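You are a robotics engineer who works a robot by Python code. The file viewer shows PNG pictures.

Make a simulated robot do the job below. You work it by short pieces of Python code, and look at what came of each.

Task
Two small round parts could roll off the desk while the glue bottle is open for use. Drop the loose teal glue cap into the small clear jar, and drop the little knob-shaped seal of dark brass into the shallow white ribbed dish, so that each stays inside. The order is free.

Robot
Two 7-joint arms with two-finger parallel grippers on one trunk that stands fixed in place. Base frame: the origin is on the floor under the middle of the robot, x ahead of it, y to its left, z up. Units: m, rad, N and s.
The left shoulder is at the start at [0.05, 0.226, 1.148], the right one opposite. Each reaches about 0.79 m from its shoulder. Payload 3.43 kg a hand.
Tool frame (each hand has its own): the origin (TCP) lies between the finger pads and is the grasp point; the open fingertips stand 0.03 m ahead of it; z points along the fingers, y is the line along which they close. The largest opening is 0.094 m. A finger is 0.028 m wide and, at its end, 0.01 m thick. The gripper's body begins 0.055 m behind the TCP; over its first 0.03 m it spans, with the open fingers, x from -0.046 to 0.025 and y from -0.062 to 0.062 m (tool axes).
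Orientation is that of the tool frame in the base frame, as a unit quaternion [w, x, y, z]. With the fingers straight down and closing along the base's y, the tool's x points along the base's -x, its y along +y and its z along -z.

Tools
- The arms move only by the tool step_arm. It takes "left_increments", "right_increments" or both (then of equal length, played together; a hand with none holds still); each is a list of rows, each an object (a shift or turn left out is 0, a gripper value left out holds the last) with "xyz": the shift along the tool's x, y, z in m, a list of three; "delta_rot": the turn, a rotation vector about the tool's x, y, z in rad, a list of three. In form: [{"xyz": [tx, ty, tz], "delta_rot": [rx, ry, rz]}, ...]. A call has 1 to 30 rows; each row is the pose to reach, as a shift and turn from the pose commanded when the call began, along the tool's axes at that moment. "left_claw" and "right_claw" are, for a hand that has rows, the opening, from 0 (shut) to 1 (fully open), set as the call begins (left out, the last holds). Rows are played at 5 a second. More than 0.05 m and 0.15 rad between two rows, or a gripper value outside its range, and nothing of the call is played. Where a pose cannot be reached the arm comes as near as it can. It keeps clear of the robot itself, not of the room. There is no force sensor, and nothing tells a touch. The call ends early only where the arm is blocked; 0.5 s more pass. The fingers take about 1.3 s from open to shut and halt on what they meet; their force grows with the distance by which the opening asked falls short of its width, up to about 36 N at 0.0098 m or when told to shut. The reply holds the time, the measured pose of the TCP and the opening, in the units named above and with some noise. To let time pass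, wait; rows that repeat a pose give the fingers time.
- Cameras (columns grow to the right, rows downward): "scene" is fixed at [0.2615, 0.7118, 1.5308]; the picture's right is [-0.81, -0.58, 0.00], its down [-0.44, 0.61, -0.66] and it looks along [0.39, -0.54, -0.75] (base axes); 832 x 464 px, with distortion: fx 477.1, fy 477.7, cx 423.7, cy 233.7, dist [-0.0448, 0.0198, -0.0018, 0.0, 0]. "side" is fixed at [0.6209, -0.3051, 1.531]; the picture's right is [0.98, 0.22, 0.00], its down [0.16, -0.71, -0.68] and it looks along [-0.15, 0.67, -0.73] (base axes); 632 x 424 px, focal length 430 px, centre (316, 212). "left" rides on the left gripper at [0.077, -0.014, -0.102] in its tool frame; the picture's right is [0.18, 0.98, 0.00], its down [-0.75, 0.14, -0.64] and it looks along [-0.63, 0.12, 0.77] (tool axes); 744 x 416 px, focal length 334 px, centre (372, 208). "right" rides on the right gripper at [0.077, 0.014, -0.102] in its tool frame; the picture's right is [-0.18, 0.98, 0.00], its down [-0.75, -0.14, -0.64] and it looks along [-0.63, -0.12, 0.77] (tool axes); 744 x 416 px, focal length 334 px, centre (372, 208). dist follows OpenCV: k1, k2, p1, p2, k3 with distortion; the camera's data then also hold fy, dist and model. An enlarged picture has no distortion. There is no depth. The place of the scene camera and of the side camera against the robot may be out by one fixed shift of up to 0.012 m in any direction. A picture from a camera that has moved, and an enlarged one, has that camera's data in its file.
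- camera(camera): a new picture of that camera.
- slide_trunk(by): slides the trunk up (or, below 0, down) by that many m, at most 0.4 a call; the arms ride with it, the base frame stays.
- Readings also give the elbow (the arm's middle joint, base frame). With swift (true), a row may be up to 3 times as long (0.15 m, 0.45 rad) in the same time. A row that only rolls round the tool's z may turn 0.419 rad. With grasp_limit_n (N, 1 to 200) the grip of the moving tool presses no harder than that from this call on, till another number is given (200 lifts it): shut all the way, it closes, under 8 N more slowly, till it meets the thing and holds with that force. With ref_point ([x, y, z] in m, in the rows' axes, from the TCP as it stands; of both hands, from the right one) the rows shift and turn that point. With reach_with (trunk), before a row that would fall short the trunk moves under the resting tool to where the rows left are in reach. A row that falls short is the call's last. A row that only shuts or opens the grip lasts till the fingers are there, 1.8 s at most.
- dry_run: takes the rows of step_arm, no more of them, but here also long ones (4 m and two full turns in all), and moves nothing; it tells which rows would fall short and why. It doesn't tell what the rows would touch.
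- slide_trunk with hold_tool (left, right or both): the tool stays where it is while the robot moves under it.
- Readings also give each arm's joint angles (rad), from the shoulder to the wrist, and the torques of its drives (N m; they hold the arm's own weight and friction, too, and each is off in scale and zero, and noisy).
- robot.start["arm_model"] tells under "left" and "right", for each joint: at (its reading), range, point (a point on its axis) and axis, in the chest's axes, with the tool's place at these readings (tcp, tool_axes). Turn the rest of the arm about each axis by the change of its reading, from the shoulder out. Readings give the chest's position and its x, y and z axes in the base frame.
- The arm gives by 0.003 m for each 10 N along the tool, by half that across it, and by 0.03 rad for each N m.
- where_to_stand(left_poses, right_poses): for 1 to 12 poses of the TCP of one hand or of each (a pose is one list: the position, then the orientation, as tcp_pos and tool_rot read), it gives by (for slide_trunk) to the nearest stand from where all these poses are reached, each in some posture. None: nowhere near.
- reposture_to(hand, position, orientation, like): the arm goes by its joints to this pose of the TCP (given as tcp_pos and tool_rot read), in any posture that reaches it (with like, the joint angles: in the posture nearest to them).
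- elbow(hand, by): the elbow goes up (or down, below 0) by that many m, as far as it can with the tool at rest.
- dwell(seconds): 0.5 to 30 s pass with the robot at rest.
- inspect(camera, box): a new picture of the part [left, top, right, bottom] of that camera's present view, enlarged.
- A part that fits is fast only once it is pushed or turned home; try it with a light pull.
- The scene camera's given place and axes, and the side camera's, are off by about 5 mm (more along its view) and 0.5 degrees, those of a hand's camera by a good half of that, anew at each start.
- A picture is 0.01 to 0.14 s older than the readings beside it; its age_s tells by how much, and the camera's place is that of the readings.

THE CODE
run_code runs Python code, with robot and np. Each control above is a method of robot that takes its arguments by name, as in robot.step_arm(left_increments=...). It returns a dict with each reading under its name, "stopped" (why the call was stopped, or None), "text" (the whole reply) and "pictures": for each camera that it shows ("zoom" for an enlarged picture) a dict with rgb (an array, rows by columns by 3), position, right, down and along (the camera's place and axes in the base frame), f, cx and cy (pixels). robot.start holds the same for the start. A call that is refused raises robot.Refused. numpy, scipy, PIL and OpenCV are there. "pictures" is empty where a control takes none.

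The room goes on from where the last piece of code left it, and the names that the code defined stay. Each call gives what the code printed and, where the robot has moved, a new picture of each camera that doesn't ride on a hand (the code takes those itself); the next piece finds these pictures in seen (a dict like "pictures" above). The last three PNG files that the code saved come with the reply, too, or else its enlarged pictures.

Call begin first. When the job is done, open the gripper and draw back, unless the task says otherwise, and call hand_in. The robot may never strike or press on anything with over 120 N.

Request:
begin()

```text
The code runs in /workdir/runs/start0.
t: 0.0
left_tcp_pos: [0.2794, 0.3904, 1.1167]
left_tool_rot: [0.0, 0.0, 1.0, 0.0]
left_opening: 0.094
left_joint angles: [0.49, 1.981, -0.127, 2.135, 2.089, -1.691, 0.468]
left_joint torques: [3.2, 7.91, 5.58, -2.51, 0.0, 0.17, -0.07]
left_elbow: [0.0127, 0.5051, 1.2616]
right_tcp_pos: [0.3399, 0.0631, 1.075]
right_tool_rot: [0.001, 0.0, 1.0, 0.0]
right_opening: 0.094
right_joint angles: [1.95, 0.082, -1.566, 1.689, -1.192, 1.564, -1.534]
right_joint torques: [12.87, 2.64, 4.88, -2.49, 0.1, -0.03, -0.04]
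right_elbow: [0.3332, -0.2313, 1.259]
trunk travel left (down, up): [-0.175, 0.092]
chest position: [0.0011, 0.0009, 1.1468]
chest axes: [[1.0, 0.0, 0.0], [0.0, 1.0, 0.0], [0.0, 0.0, 1.0]]
at 0 s; pictures: scene, side
```

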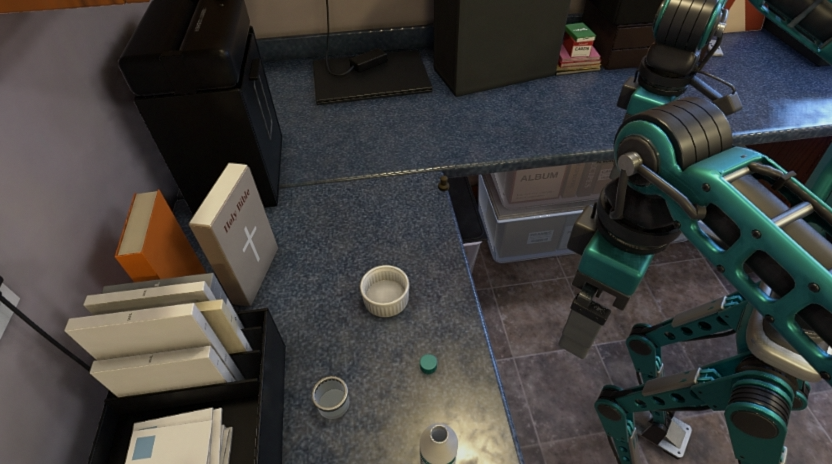

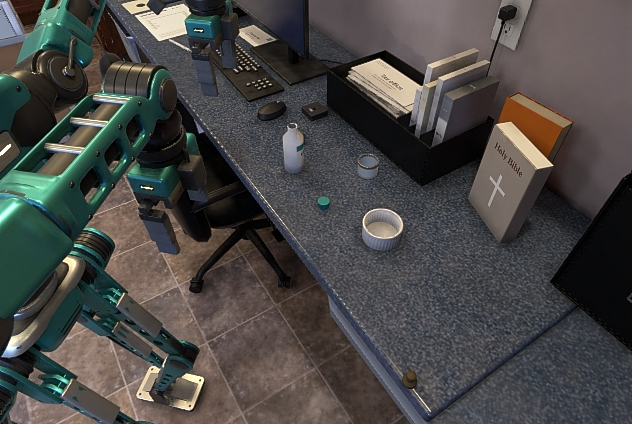

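```python
import numpy as np, cv2
from PIL import Image
print(robot.start.keys())
for k,v in robot.start['pictures'].items():
    print(k,{a:(b if a!='rgb' else b.shape) for a,b in v.items()})
print(robot.start['arm_model'])
r1=robot.inspect(camera='scene',box=[290,250,490,464])
r2=robot.inspect(camera='side',box=[270,110,420,260])
r3=robot.inspect(camera='side',box=[370,340,450,420])
print(r1['text'])
```

```text
dict_keys(['stopped', 'text', 't', 'left_tcp_pos', 'left_tool_rot', 'left_opening', 'left_joint angles', 'left_joint torques', 'left_elbow', 'right_tcp_pos', 'right_tool_rot', 'right_opening', 'right_joint angles', 'right_joint torques', 'right_elbow', 'trunk travel left (down, up)', 'chest position', 'chest axes', 'pictures', 'arm_model'])
scene {'position': array([0.2615, 0.7118, 1.5308]), 'right': array([-0.8134, -0.5818,  0.    ]), 'down': array([-0.4358,  0.6092, -0.6625]), 'along': array([ 0.3854, -0.5389, -0.749 ]), 'f': 477.1, 'cx': 423.7, 'cy': 233.7, 'fy': 477.7, 'dist': array([-0.0448,  0.0198, -0.0018,  0.    ,  0.    ]), 'model': 'radial', 'age_s': 0.037, 'rgb': (464, 832, 3)}
right {'position': array([0.2632, 0.0777, 1.1774]), 'right': array([1.852e-01, 9.828e-01, 6.000e-04]), 'down': array([ 0.7531, -0.1423,  0.6423]), 'along': array([ 0.6314, -0.1184, -0.7664]), 'f': 333.5, 'cx': 372.0, 'cy': 208.0, 'age_s': 0.039, 'rgb': (416, 744, 3)}
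left {'position': array([0.2016, 0.3749, 1.2179]), 'right': array([-1.844e-01,  9.828e-01,  6.000e-04]), 'down': array([0.7529, 0.1409, 0.6428]), 'along': array([ 0.6317,  0.1189, -0.766 ]), 'f': 333.5, 'cx': 372.0, 'cy': 208.0, 'age_s': 0.031, 'rgb': (416, 744, 3)}
side {'position': array([ 0.6209, -0.3051,  1.531 ]), 'right': array([0.976 , 0.2177, 0.    ]), 'down': array([ 0.1593, -0.7142, -0.6816]), 'along': array([-0.1484,  0.6653, -0.7317]), 'f': 430.2, 'cx': 316.0, 'cy': 212.0, 'age_s': 0.037, 'rgb': (424, 632, 3)}
{'left': {'at': [0.49061, 1.98165, -0.12706, 2.13541, 2.08951, -1.6907, 0.46775], 'range': [[-1.15192, 2.96706], [-0.40143, 2.56563], [-2.56563, 2.56563], [0.03491, 2.51327], [-2.86234, 2.86234], [-2.00713, 2.00713], [-3.00197, 3.00197]], 'point': [[0.05, 0.1612, 0.0], [0.05, 0.2256, 0.0], [0.0329, 0.3092, 0.0321], [0.0114, 0.5051, 0.1143], [0.1016, 0.4791, 0.1355], [0.2787, 0.3895, 0.1594], [0.2787, 0.3896, 0.1044]], 'axis': [[0.0, -1.0, 0.0], [0.8821, 0.0, 0.4712], [0.1882, -0.9168, -0.3523], [0.3168, 0.3962, -0.8618], [-0.8861, 0.4478, -0.1198], [-0.451, -0.8925, -0.0007], [-0.0005, -0.0006, 1.0]], 'slides': [False, False, False, False, False, False, False], 'tcp': [0.2788, 0.3896, -0.0306], 'tool_axes': [[-1.0, 0.0, -0.0005], [0.0, 1.0, 0.0006], [0.0005, 0.0006, -1.0]]}, 'right': {'at': [1.94971, 0.08273, -1.56486, 1.6893, -1.19154, 1.56294, -1.53449], 'range': [[-1.15192, 2.96706], [-0.40143, 2.56563], [-2.56563, 2.56563], [0.03491, 2.51327], [-2.86234, 2.86234], [-2.00713, 2.00713], [-3.00197, 3.00197]], 'point': [[0.05, -0.1612, 0.0], [0.05, -0.2256, 0.0], [0.1344, -0.2331, 0.0336], [0.3328, -0.2308, 0.1127], [0.348, -0.136, 0.1194], [0.3409, 0.0637, 0.1178], [0.3409, 0.0638, 0.0628]], 'axis': [[0.0, -1.0, 0.0], [0.3698, 0.0, -0.9291], [0.9259, -0.0826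, 0.3686], [-0.3703, -0.006, 0.9289], [-0.0355, 0.9993, -0.0077], [-0.9994, -0.0355, 0.0], [0.0, 0.0001, -1.0]], 'slides': [False, False, False, False, False, False, False], 'tcp': [0.3409, 0.0638, -0.0722], 'tool_axes': [[-1.0, 0.0008, 0.0], [0.0008, 1.0, 0.0001], [0.0, 0.0001, -1.0]]}}
2.12 times; it has an f, cx and cy of its own
at 0 s; pictures: 002_zoom.png, 003_zoom.png, 004_zoom.png
```

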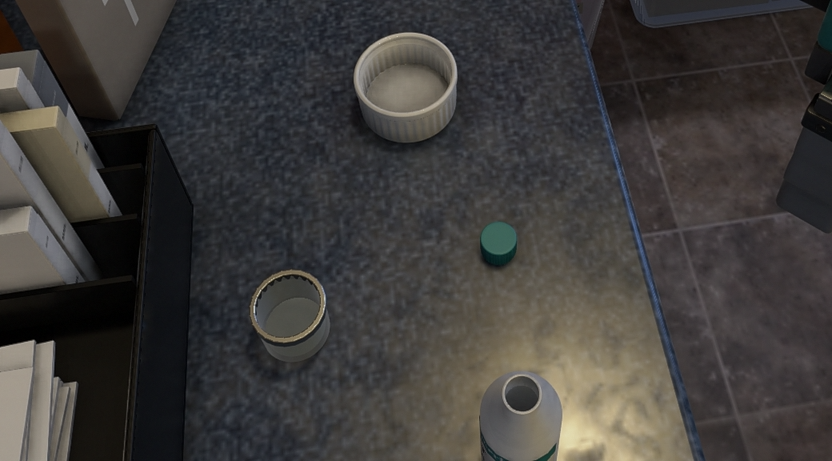

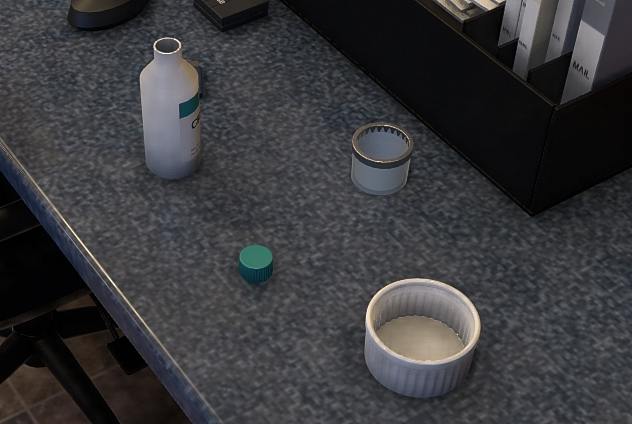

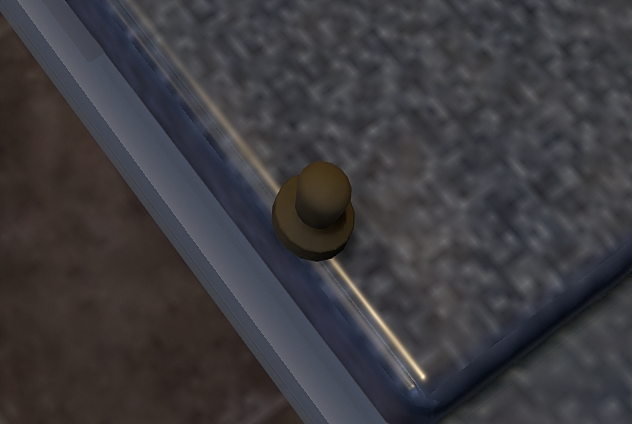

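```python
def ray(p,u,v):
    if 'dist' in p and p.get('dist') is not None:
        K=np.array([[p['f'],0,p['cx']],[0,p.get('fy',p['f']),p['cy']],[0,0,1]])
        x,y=cv2.undistortPoints(np.array([[[u,v]]],float),K,np.array(p['dist'],float))[0,0]
    else:
        x=(u-p['cx'])/p['f'];y=(v-p['cy'])/p.get('fy',p['f'])
    d=np.array(p['along'])+x*np.array(p['right'])+y*np.array(p['down'])
    return np.array(p['position']),d/np.linalg.norm(d)
def tri(*obs):
    A=np.zeros((3,3));b=np.zeros(3);rs=[]
    for p,u,v in obs:
        o,d=ray(p,u,v);M=np.eye(3)-np.outer(d,d);A+=M;b+=M@o;rs.append((o,M))
    x=np.linalg.solve(A,b)
    return x.round(4),[round(float(np.linalg.norm(M@(x-o))),4) for o,M in rs]
def onz(p,u,v,z):
    o,d=ray(p,u,v);return (o+d*(z-o[2])/d[2]).round(4)
def proj(p,X):
    d=np.array(X)-p['position'];z=d@p['along']
    return np.array([p['cx']+p['f']*(d@p['right'])/z,p['cy']+p.get('fy',p['f'])*(d@p['down'])/z])
z1=r1['pictures']['zoom'];z2=r2['pictures']['zoom'];z3=r3['pictures']['zoom']
S=robot.start['pictures']
print('cap top',tri((z1,498.5,238),(z2,256,257)))
print('jar rim',tri((z1,288.5,306),(z2,382,143)))
print('dish rim',tri((z1,406,73),(z2,423,321)))
print('bottle top',tri((z1,521,393),(z2,167,45)))
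r4=robot.inspect(camera='scene',box=[404,160,484,205]);z4=r4['pictures']['zoom']
print('knob',tri((S['scene'],444,180),(z3,323,190)))
Image.fromarray(z4['rgb']).save('a.png')
Image.fromarray(S['right']['rgb']).save('b.png')
Image.fromarray(S['left']['rgb']).save('c.png')
```

```text
cap top (array([0.4753, 0.4083, 0.7874]), [0.0056, 0.0056])
jar rim (array([0.5625, 0.5512, 0.8116]), [0.0052, 0.0052])
dish rim (array([0.6223, 0.3402, 0.8151]), [0.0064, 0.0064])
bottle top (array([0.3715, 0.5305, 0.9051]), [0.0037, 0.0037])
knob (array([0.7085, 0.0203, 0.7923]), [0.0087, 0.0087])
at 0 s; pictures: a.png, b.png, c.png
```

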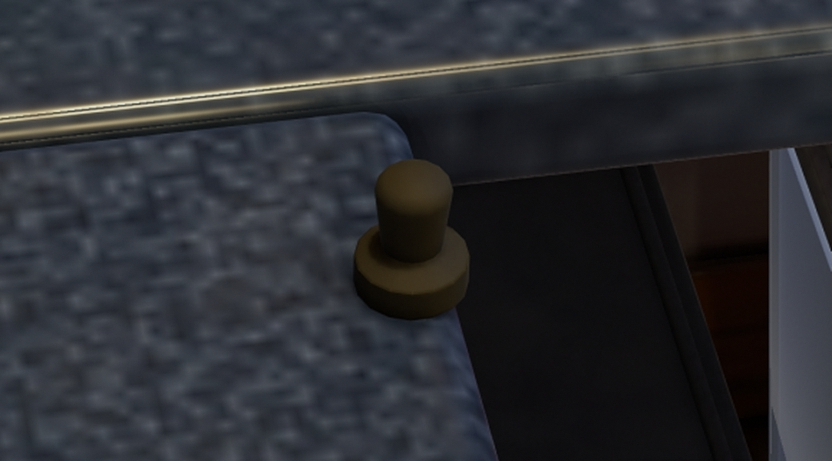

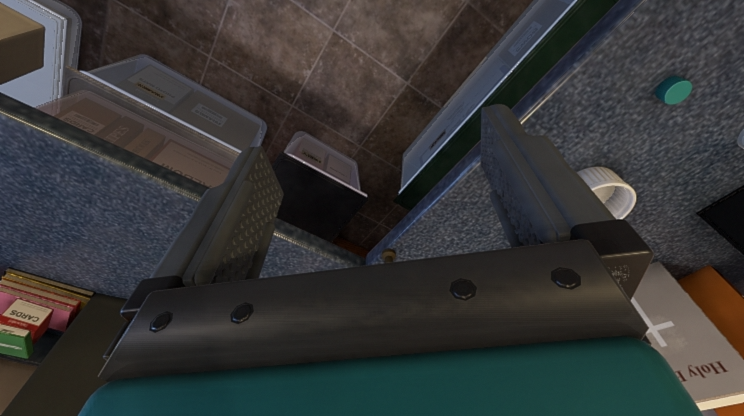

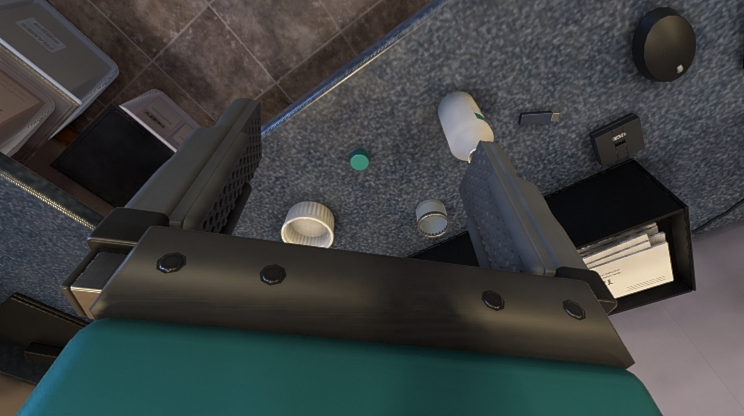

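```python
from scipy.spatial.transform import Rotation as Rot
def q2R(q): return Rot.from_quat([q[1],q[2],q[3],q[0]]).as_matrix()
def R2q(R):
    q=Rot.from_matrix(R).as_quat();return [float(q[3]),float(q[0]),float(q[1]),float(q[2])]
def ori(yaw,tilt,flip=False):
    a=np.radians(yaw);t=np.radians(tilt)
    z=np.array([np.sin(t)*np.cos(a),np.sin(t)*np.sin(a),-np.cos(t)]);y=np.array([-np.sin(a),np.cos(a),0])
    if flip:y=-y
    return np.column_stack([np.cross(y,z),y,z])
last=robot.start
cmd={h:(np.array(last[h+'_tcp_pos']),q2R(last[h+'_tool_rot'])) for h in('left','right')}
def mkrows(h,p,R,step=0.03,rstep=0.1):
    p0,R0=cmd[h];d=R0.T@(np.array(p)-p0);w=Rot.from_matrix(R0.T@R).as_rotvec()
    n=int(max(1,np.ceil(np.linalg.norm(d)/step),np.ceil(np.linalg.norm(w)/rstep)))
    n=min(n,30)
    return [{'xyz':(d*i/n).tolist(),'delta_rot':(w*i/n).tolist()} for i in range(1,n+1)]
def show(r,h='left'):
    print('t',r['t'],'stopped',r['stopped'],'pos',r[h+'_tcp_pos'],'rot',r[h+'_tool_rot'],'open',r[h+'_opening'],'\n  q',r[h+'_joint angles'],'elbow',r[h+'_elbow'],'tau',r[h+'_joint torques'],'chest',r['chest position'])
def sync(r):
    for h in('left','right'): cmd[h]=(np.array(r[h+'_tcp_pos']),q2R(r[h+'_tool_rot']))
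def go(p,R=None,h='left',claw=None,step=0.03,rstep=0.1,**kw):
    global last
    if R is None:R=cmd[h][1]
    a={h+'_increments':mkrows(h,p,R,step,rstep)}
    if claw is not None:a[h+'_claw']=claw
    r=robot.step_arm(**a,**kw);last=r
    e=np.array(r[h+'_tcp_pos'])-np.array(p);er=Rot.from_matrix(R.T@q2R(r[h+'_tool_rot'])).magnitude()
    if r['stopped'] or np.linalg.norm(e)>0.006:
        print('!!',r['text']);cmd[h]=(np.array(r[h+'_tcp_pos']),q2R(r[h+'_tool_rot']))
    else: cmd[h]=(np.array(p,float),R)
    show(r,h);print('  err',e.round(4),round(er,4))
    return r
def dry(p,R,h='left'):
    print(robot.dry_run(**{h+'_increments':mkrows(h,p,R)})['text'])
def pose(p,R): return [float(x) for x in p]+R2q(R)
for nm,p,R in [('cap',[0.475,0.408,0.805],ori(30,0)),('cap15',[0.475,0.408,0.805],ori(30,15)),('jar0',[0.5625,0.551,0.85],ori(35,0)),('jar15',[0.5625,0.551,0.85],ori(35,15)),('jar25',[0.5625,0.551,0.85],ori(35,25)),
   ('knob30',[0.70,0.02,0.80],ori(-17,30)),('knob40',[0.70,0.02,0.80],ori(-17,40)),('knob50',[0.70,0.02,0.80],ori(-17,50)),('knob45f',[0.70,0.02,0.80],ori(-17,45,True)),('dish',[0.62,0.34,0.84],ori(10,40))]:
    print(nm,robot.where_to_stand(left_poses=[pose(p,R)])['text'])
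a=robot.inspect(camera='scene',box=[520,120,780,370]);b=robot.inspect(camera='side',box=[90,60,250,270])
for uv in [(420,410),(330,290),(215,142)]: print(onz(S['side'],*uv,0.77))
for uv in [(432,187),(552,285),(570,310)]: print(onz(S['side'],*uv,0.77))
```

```text
cap by: -0.1
cap15 by: 0.0
jar0 by: None
jar15 by: -0.1
jar25 by: -0.1
knob30 by: None
knob40 by: -0.1
knob50 by: -0.1
knob45f by: -0.1
dish by: -0.1
[ 0.738  -0.0218  0.77  ]
[0.5428 0.1779 0.77  ]
[0.1263 0.5903 0.77  ]
[0.7369 0.5366 0.77  ]
[0.9927 0.2908 0.77  ]
[1.0191 0.2364 0.77  ]
at 0 s; pictures: scene, side, 016_zoom.png, 017_zoom.png
```

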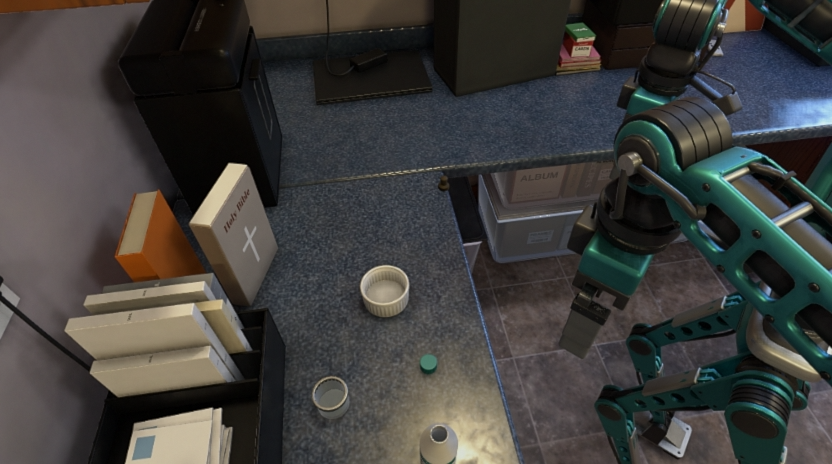

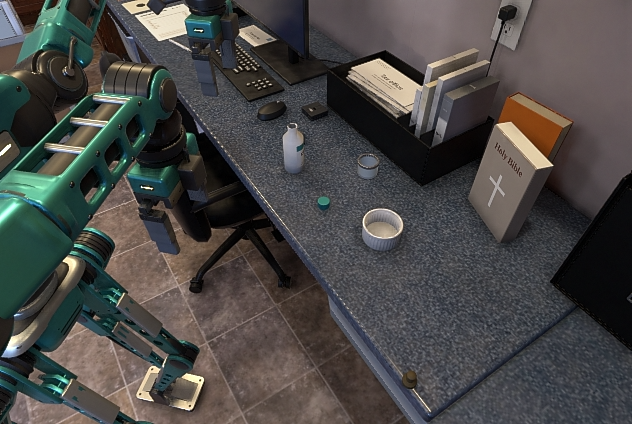

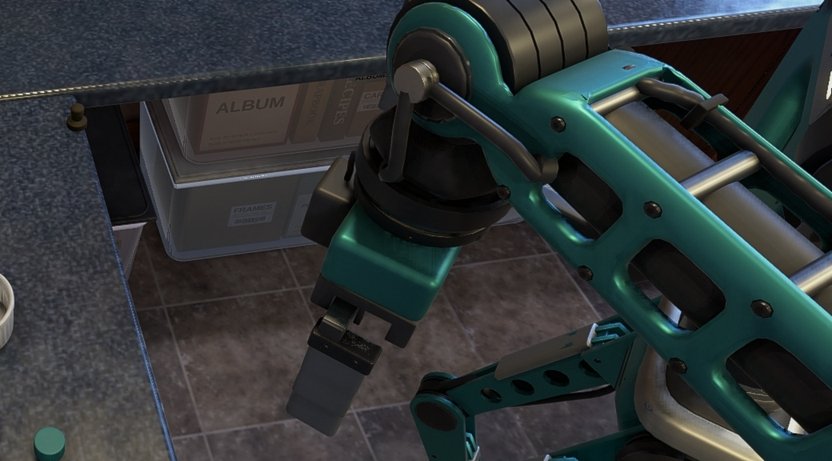

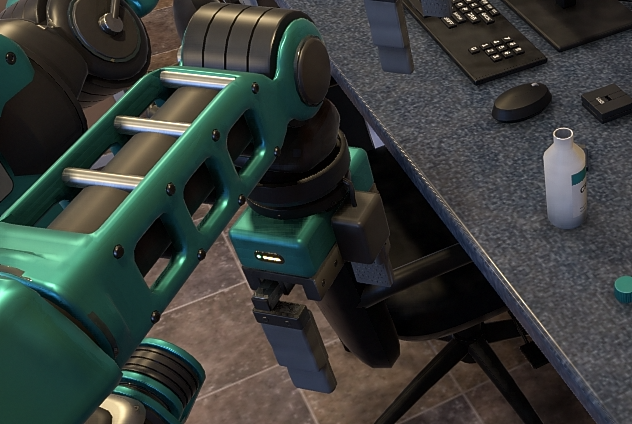

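```python
def snap(cam='left',name=None,scale=2):
    p=robot.camera(camera=cam)['pictures'][cam]
    if name: Image.fromarray(p['rgb']).resize((p['rgb'].shape[1]*scale,p['rgb'].shape[0]*scale),Image.LANCZOS).save(name)
    return p
dry([0.44,0.40,1.0],ori(30,0))
go([0.44,0.40,1.0],ori(30,0))
L1=snap('left','a.png')
```

```text
every row is in reach
t 1.9 stopped None pos [0.44, 0.402, 1.0005] rot [-0.002, -0.258, 0.966, 0.0] open 0.094 
  q [-0.6, 2.21, 0.326, 1.67, 2.089, -1.194, 0.819] elbow [0.173, 0.4665, 1.292] tau [10.13, 6.47, 5.45, -2.31, -0.08, 0.25, -0.01] chest [0.0009, 0.001, 1.1468]
  err [0.     0.002  0.0005] 0.0043
at 2 s; pictures: scene, side, a.png
```

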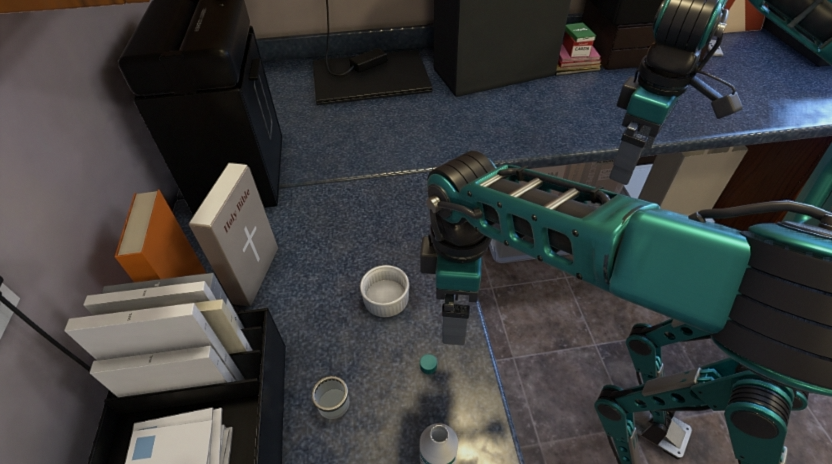

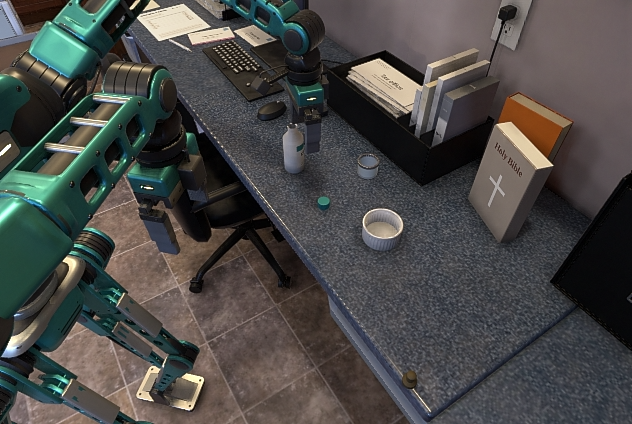

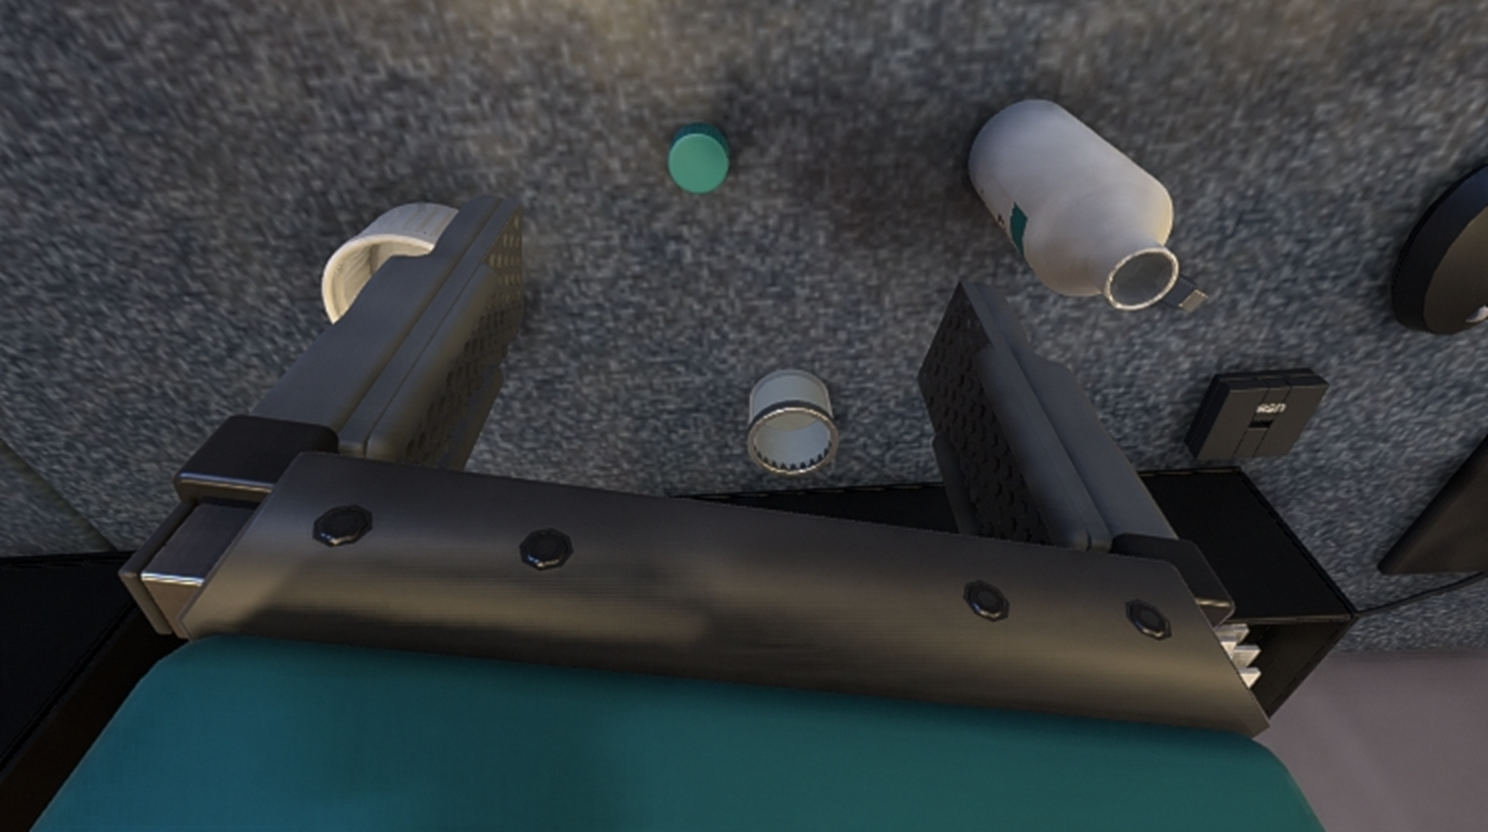

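```python
Z1=robot.inspect(camera='left',box=[300,40,480,250])['pictures']['zoom']
r=robot.slide_trunk(by=-0.1,hold_tool='both');show(r);show(r,'right')
go([0.53,0.45,0.95],ori(30,0))
L2=snap('left','a.png')
go([0.50,0.36,0.90],ori(30,15))
L3=snap('left','b.png')
```

```text
t 4.0 stopped None pos [0.4395, 0.4035, 1.0039] rot [-0.001, -0.258, 0.966, -0.001] open 0.094 
  q [-0.436, 2.265, 0.374, 1.567, 2.197, -1.433, 0.757] elbow [0.1529, 0.4536, 1.2209] tau [8.81, 7.06, 5.57, -3.01, -0.03, 0.26, -0.06] chest [-0.0004, 0.0001, 1.048]
t 4.0 stopped None pos [0.3422, 0.064, 1.0765] rot [0.001, 0.0, 1.0, 0.0] open 0.094 
  q [2.094, 0.056, -1.431, 1.499, -1.051, 1.754, -1.611] elbow [0.3123, -0.2209, 1.2035] tau [12.18, 3.37, 4.33, -3.04, 0.0, -0.07, -0.04] chest [-0.0004, 0.0001, 1.048]
t 5.3 stopped None pos [0.5316, 0.4495, 0.9523] rot [-0.002, -0.258, 0.966, 0.0] open 0.094 
  q [-0.888, 2.403, 0.499, 1.031, 2.288, -1.401, 0.48] elbow [0.2412, 0.4235, 1.1801] tau [13.22, 4.68, 4.12, -3.28, -0.09, 0.24, -0.01] chest [-0.0006, 0.0001, 1.0481]
  err [ 0.0016 -0.0005  0.0023] 0.0043
t 6.5 stopped None pos [0.4994, 0.3623, 0.9044] rot [0.126, -0.257, 0.958, 0.033] open 0.094 
  q [-0.689, 2.36, 0.408, 1.703, 1.897, -0.977, 1.079] elbow [0.2073, 0.4319, 1.2074] tau [10.65, 4.54, 5.44, -3.16, -0.1, 0.21, -0.11] chest [-0.0011, -0.001, 1.0476]
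  err [-0.0006  0.0023  0.0044] 0.0017
at 6 s; pictures: scene, side, a.png, b.png
```

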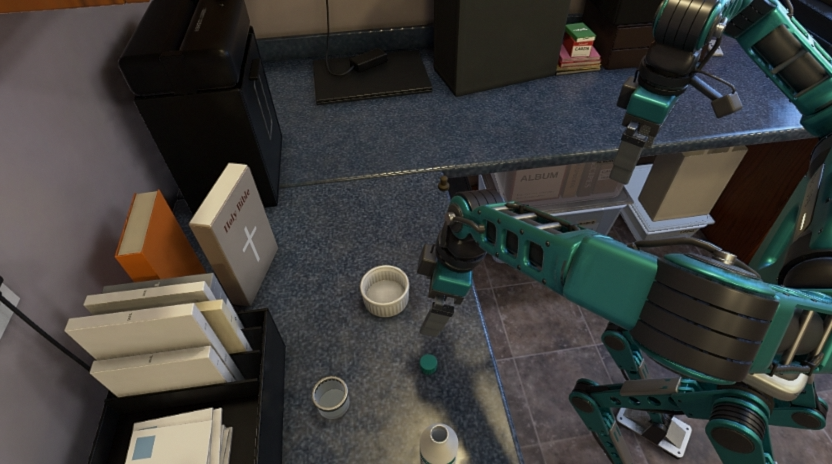

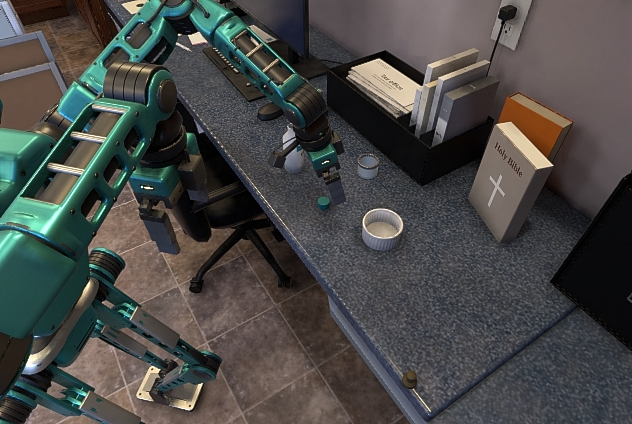

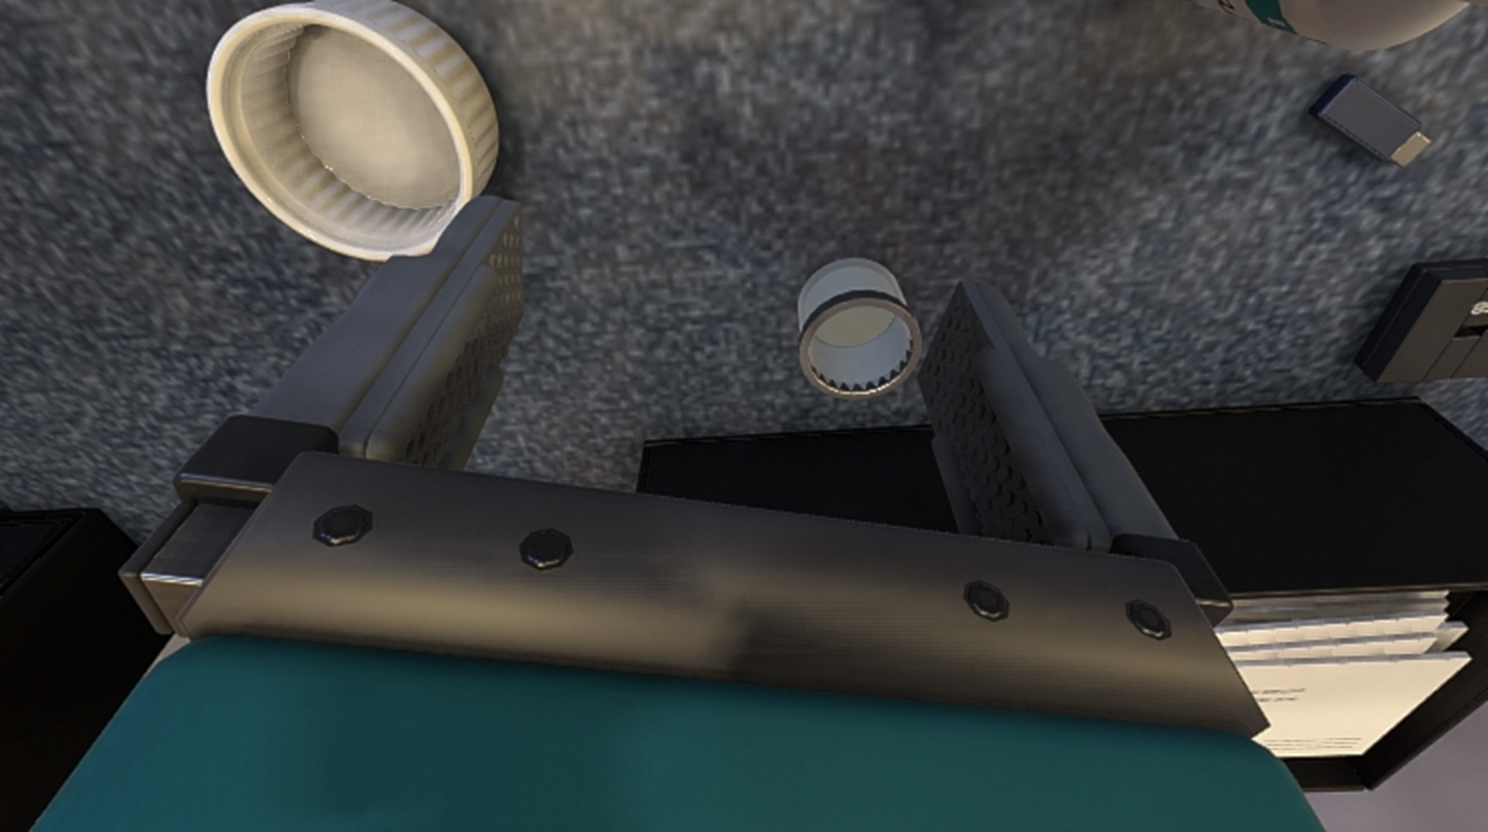

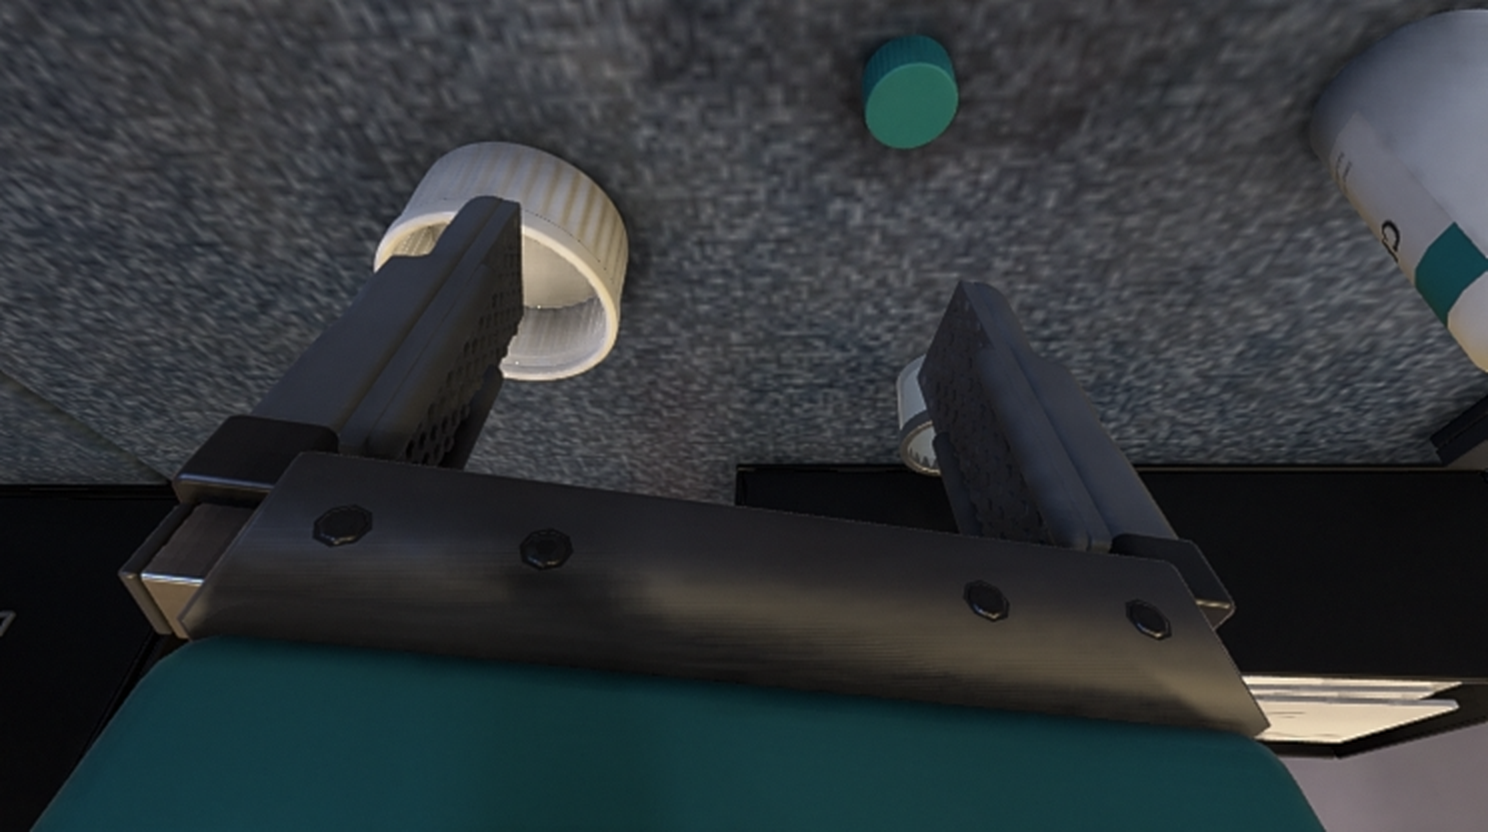

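```python
def h2(p,u,v): return (p,u/2-0.25,v/2-0.25)
print('cap',tri(h2(L1,699,162),h2(L3,911,105),(S['left'],359.5,160)))
print('cap+fixed',tri(h2(L1,699,162),h2(L3,911,105),(z1,498.5,238),(z2,256,257)))
print('jar',tri(h2(L1,792,439),h2(L2,860,348),(S['left'],433,224)))
print('jar+fixed',tri(h2(L1,792,439),h2(L2,860,348),(z1,288.5,306),(z2,382,143)))
for z in(0.775,0.78,0.785,0.79,0.795):
    print(z,onz(*h2(L1,699,162),z),onz(*h2(L3,911,105),z),onz(z1,498.5,238,z),onz(z2,256,257,z))
print('capD',np.linalg.norm(onz(*h2(L3,864,110),0.785)-onz(*h2(L3,958,99),0.785)))
print('jarD',np.linalg.norm(onz(*h2(L2,799,352),0.81)-onz(*h2(L2,921,344),0.81)),np.linalg.norm(onz(*h2(L2,808,352),0.81)-onz(*h2(L2,912,344),0.81)))
for i in range(4):
    r=robot.dwell(seconds=0.5);print(r['left_tcp_pos'],r['left_tool_rot'])
    
```

```text
cap (array([0.4807, 0.4083, 0.7703]), [0.0017, 0.0016, 0.0025])
cap+fixed (array([0.4765, 0.4058, 0.786 ]), [0.0012, 0.0035, 0.006, 0.0063])
jar (array([0.5708, 0.5534, 0.7923]), [0.0013, 0.0017, 0.0019])
jar+fixed (array([0.5638, 0.5478, 0.8085]), [0.0043, 0.0022, 0.0051, 0.0076])
0.775 [0.481  0.4072 0.775 ] [0.4797 0.4076 0.775 ] [0.4733 0.4017 0.775 ] [0.4782 0.4228 0.775 ]
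0.78 [0.4795 0.4064 0.78  ] [0.4783 0.405  0.78  ] [0.4719 0.4038 0.78  ] [0.4791 0.418  0.78  ]
0.785 [0.478  0.4055 0.785 ] [0.4768 0.4024 0.785 ] [0.4705 0.4058 0.785 ] [0.48   0.4132 0.785 ]
0.79 [0.4765 0.4047 0.79  ] [0.4753 0.3998 0.79  ] [0.4691 0.4079 0.79  ] [0.481  0.4084 0.79  ]
0.795 [0.475  0.4038 0.795 ] [0.4739 0.3971 0.795 ] [0.4677 0.4099 0.795 ] [0.4819 0.4036 0.795 ]
capD 0.027854802099458547
jarD 0.05317442994522833 0.04533001213324342
[0.4993, 0.3626, 0.9041] [0.125, -0.255, 0.958, 0.032]
[0.4993, 0.3627, 0.904] [0.125, -0.255, 0.958, 0.032]
[0.4993, 0.3627, 0.9041] [0.125, -0.255, 0.958, 0.032]
[0.4993, 0.3627, 0.9041] [0.125, -0.255, 0.958, 0.032]
at 8 s; pictures: scene, side
```

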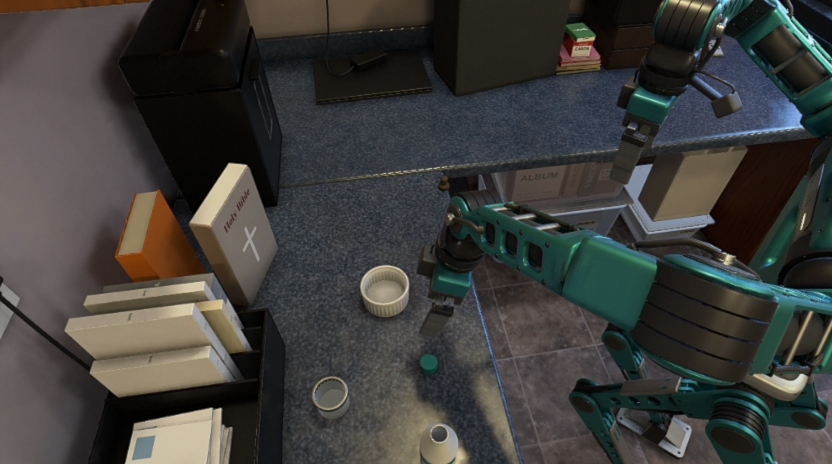

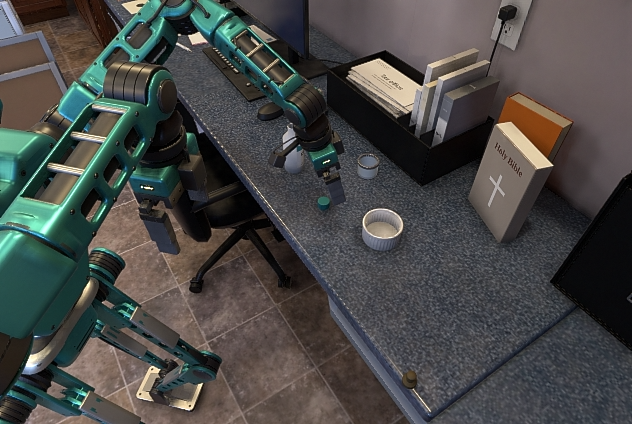

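```python
sync(r)
views=[]
def view(name=None):
    r=robot.dwell(seconds=0.5)
    p=snap('left',name);p['tcp']=np.array(r['left_tcp_pos']);p['R']=q2R(r['left_tool_rot']);views.append(p)
    F=robot.camera(camera='scene')['pictures']['scene'];G=robot.camera(camera='side')['pictures']['side']
    p['scene']=F;p['side']=G
    return p
view()
go([0.47,0.36,0.90],ori(65,0));view('a.png')
go([0.46,0.40,0.87],ori(30,0));view('b.png')
go([0.46,0.38,0.93],ori(10,0));view()
go([0.45,0.36,0.87],ori(0,0));view('c.png')
```

```text
t 10.9 stopped None pos [0.4727, 0.3586, 0.897] rot [0.0, -0.539, 0.843, 0.0] open 0.094 
  q [-0.721, 2.365, 0.398, 1.606, 2.182, -1.134, 1.477] elbow [0.2144, 0.431, 1.201] tau [10.8, 4.71, 5.31, -2.64, 0.02, 0.28, -0.05] chest [-0.0011, -0.001, 1.0476]
  err [ 0.0027 -0.0014 -0.003 ] 0.0033
t 13.1 stopped None pos [0.4608, 0.3988, 0.8669] rot [0.0, -0.26, 0.966, 0.0] open 0.094 
  q [-0.778, 2.218, 0.433, 1.595, 2.047, -1.148, 0.831] elbow [0.197, 0.4637, 1.1678] tau [10.28, 5.75, 5.89, -2.66, -0.05, 0.26, -0.07] chest [-0.0011, -0.0008, 1.0476]
  err [ 0.0008 -0.0012 -0.0031] 0.0022
t 14.7 stopped None pos [0.4594, 0.3787, 0.9275] rot [0.003, -0.088, 0.996, 0.001] open 0.094 
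  q [-0.679, 2.225, 0.511, 1.613, 2.068, -1.299, 0.525] elbow [0.1864, 0.4635, 1.1855] tau [10.51, 5.51, 6.0, -2.45, 0.04, 0.12, -0.1] chest [-0.0012, -0.001, 1.0476]
  err [-0.0006 -0.0013 -0.0025] 0.0066
t 16.2 stopped None pos [0.449, 0.3597, 0.8676] rot [0.001, -0.004, 1.0, 0.0] open 0.094 
  q [-0.785, 2.217, 0.503, 1.714, 1.986, -1.152, 0.463] elbow [0.1937, 0.4634, 1.168] tau [11.05, 5.04, 5.7, -1.95, 0.05, 0.08, -0.03] chest [-0.0011, -0.0009, 1.0476]
  err [-0.001  -0.0003 -0.0024] 0.0082
at 17 s; pictures: scene, side, a.png, b.png, c.png
```

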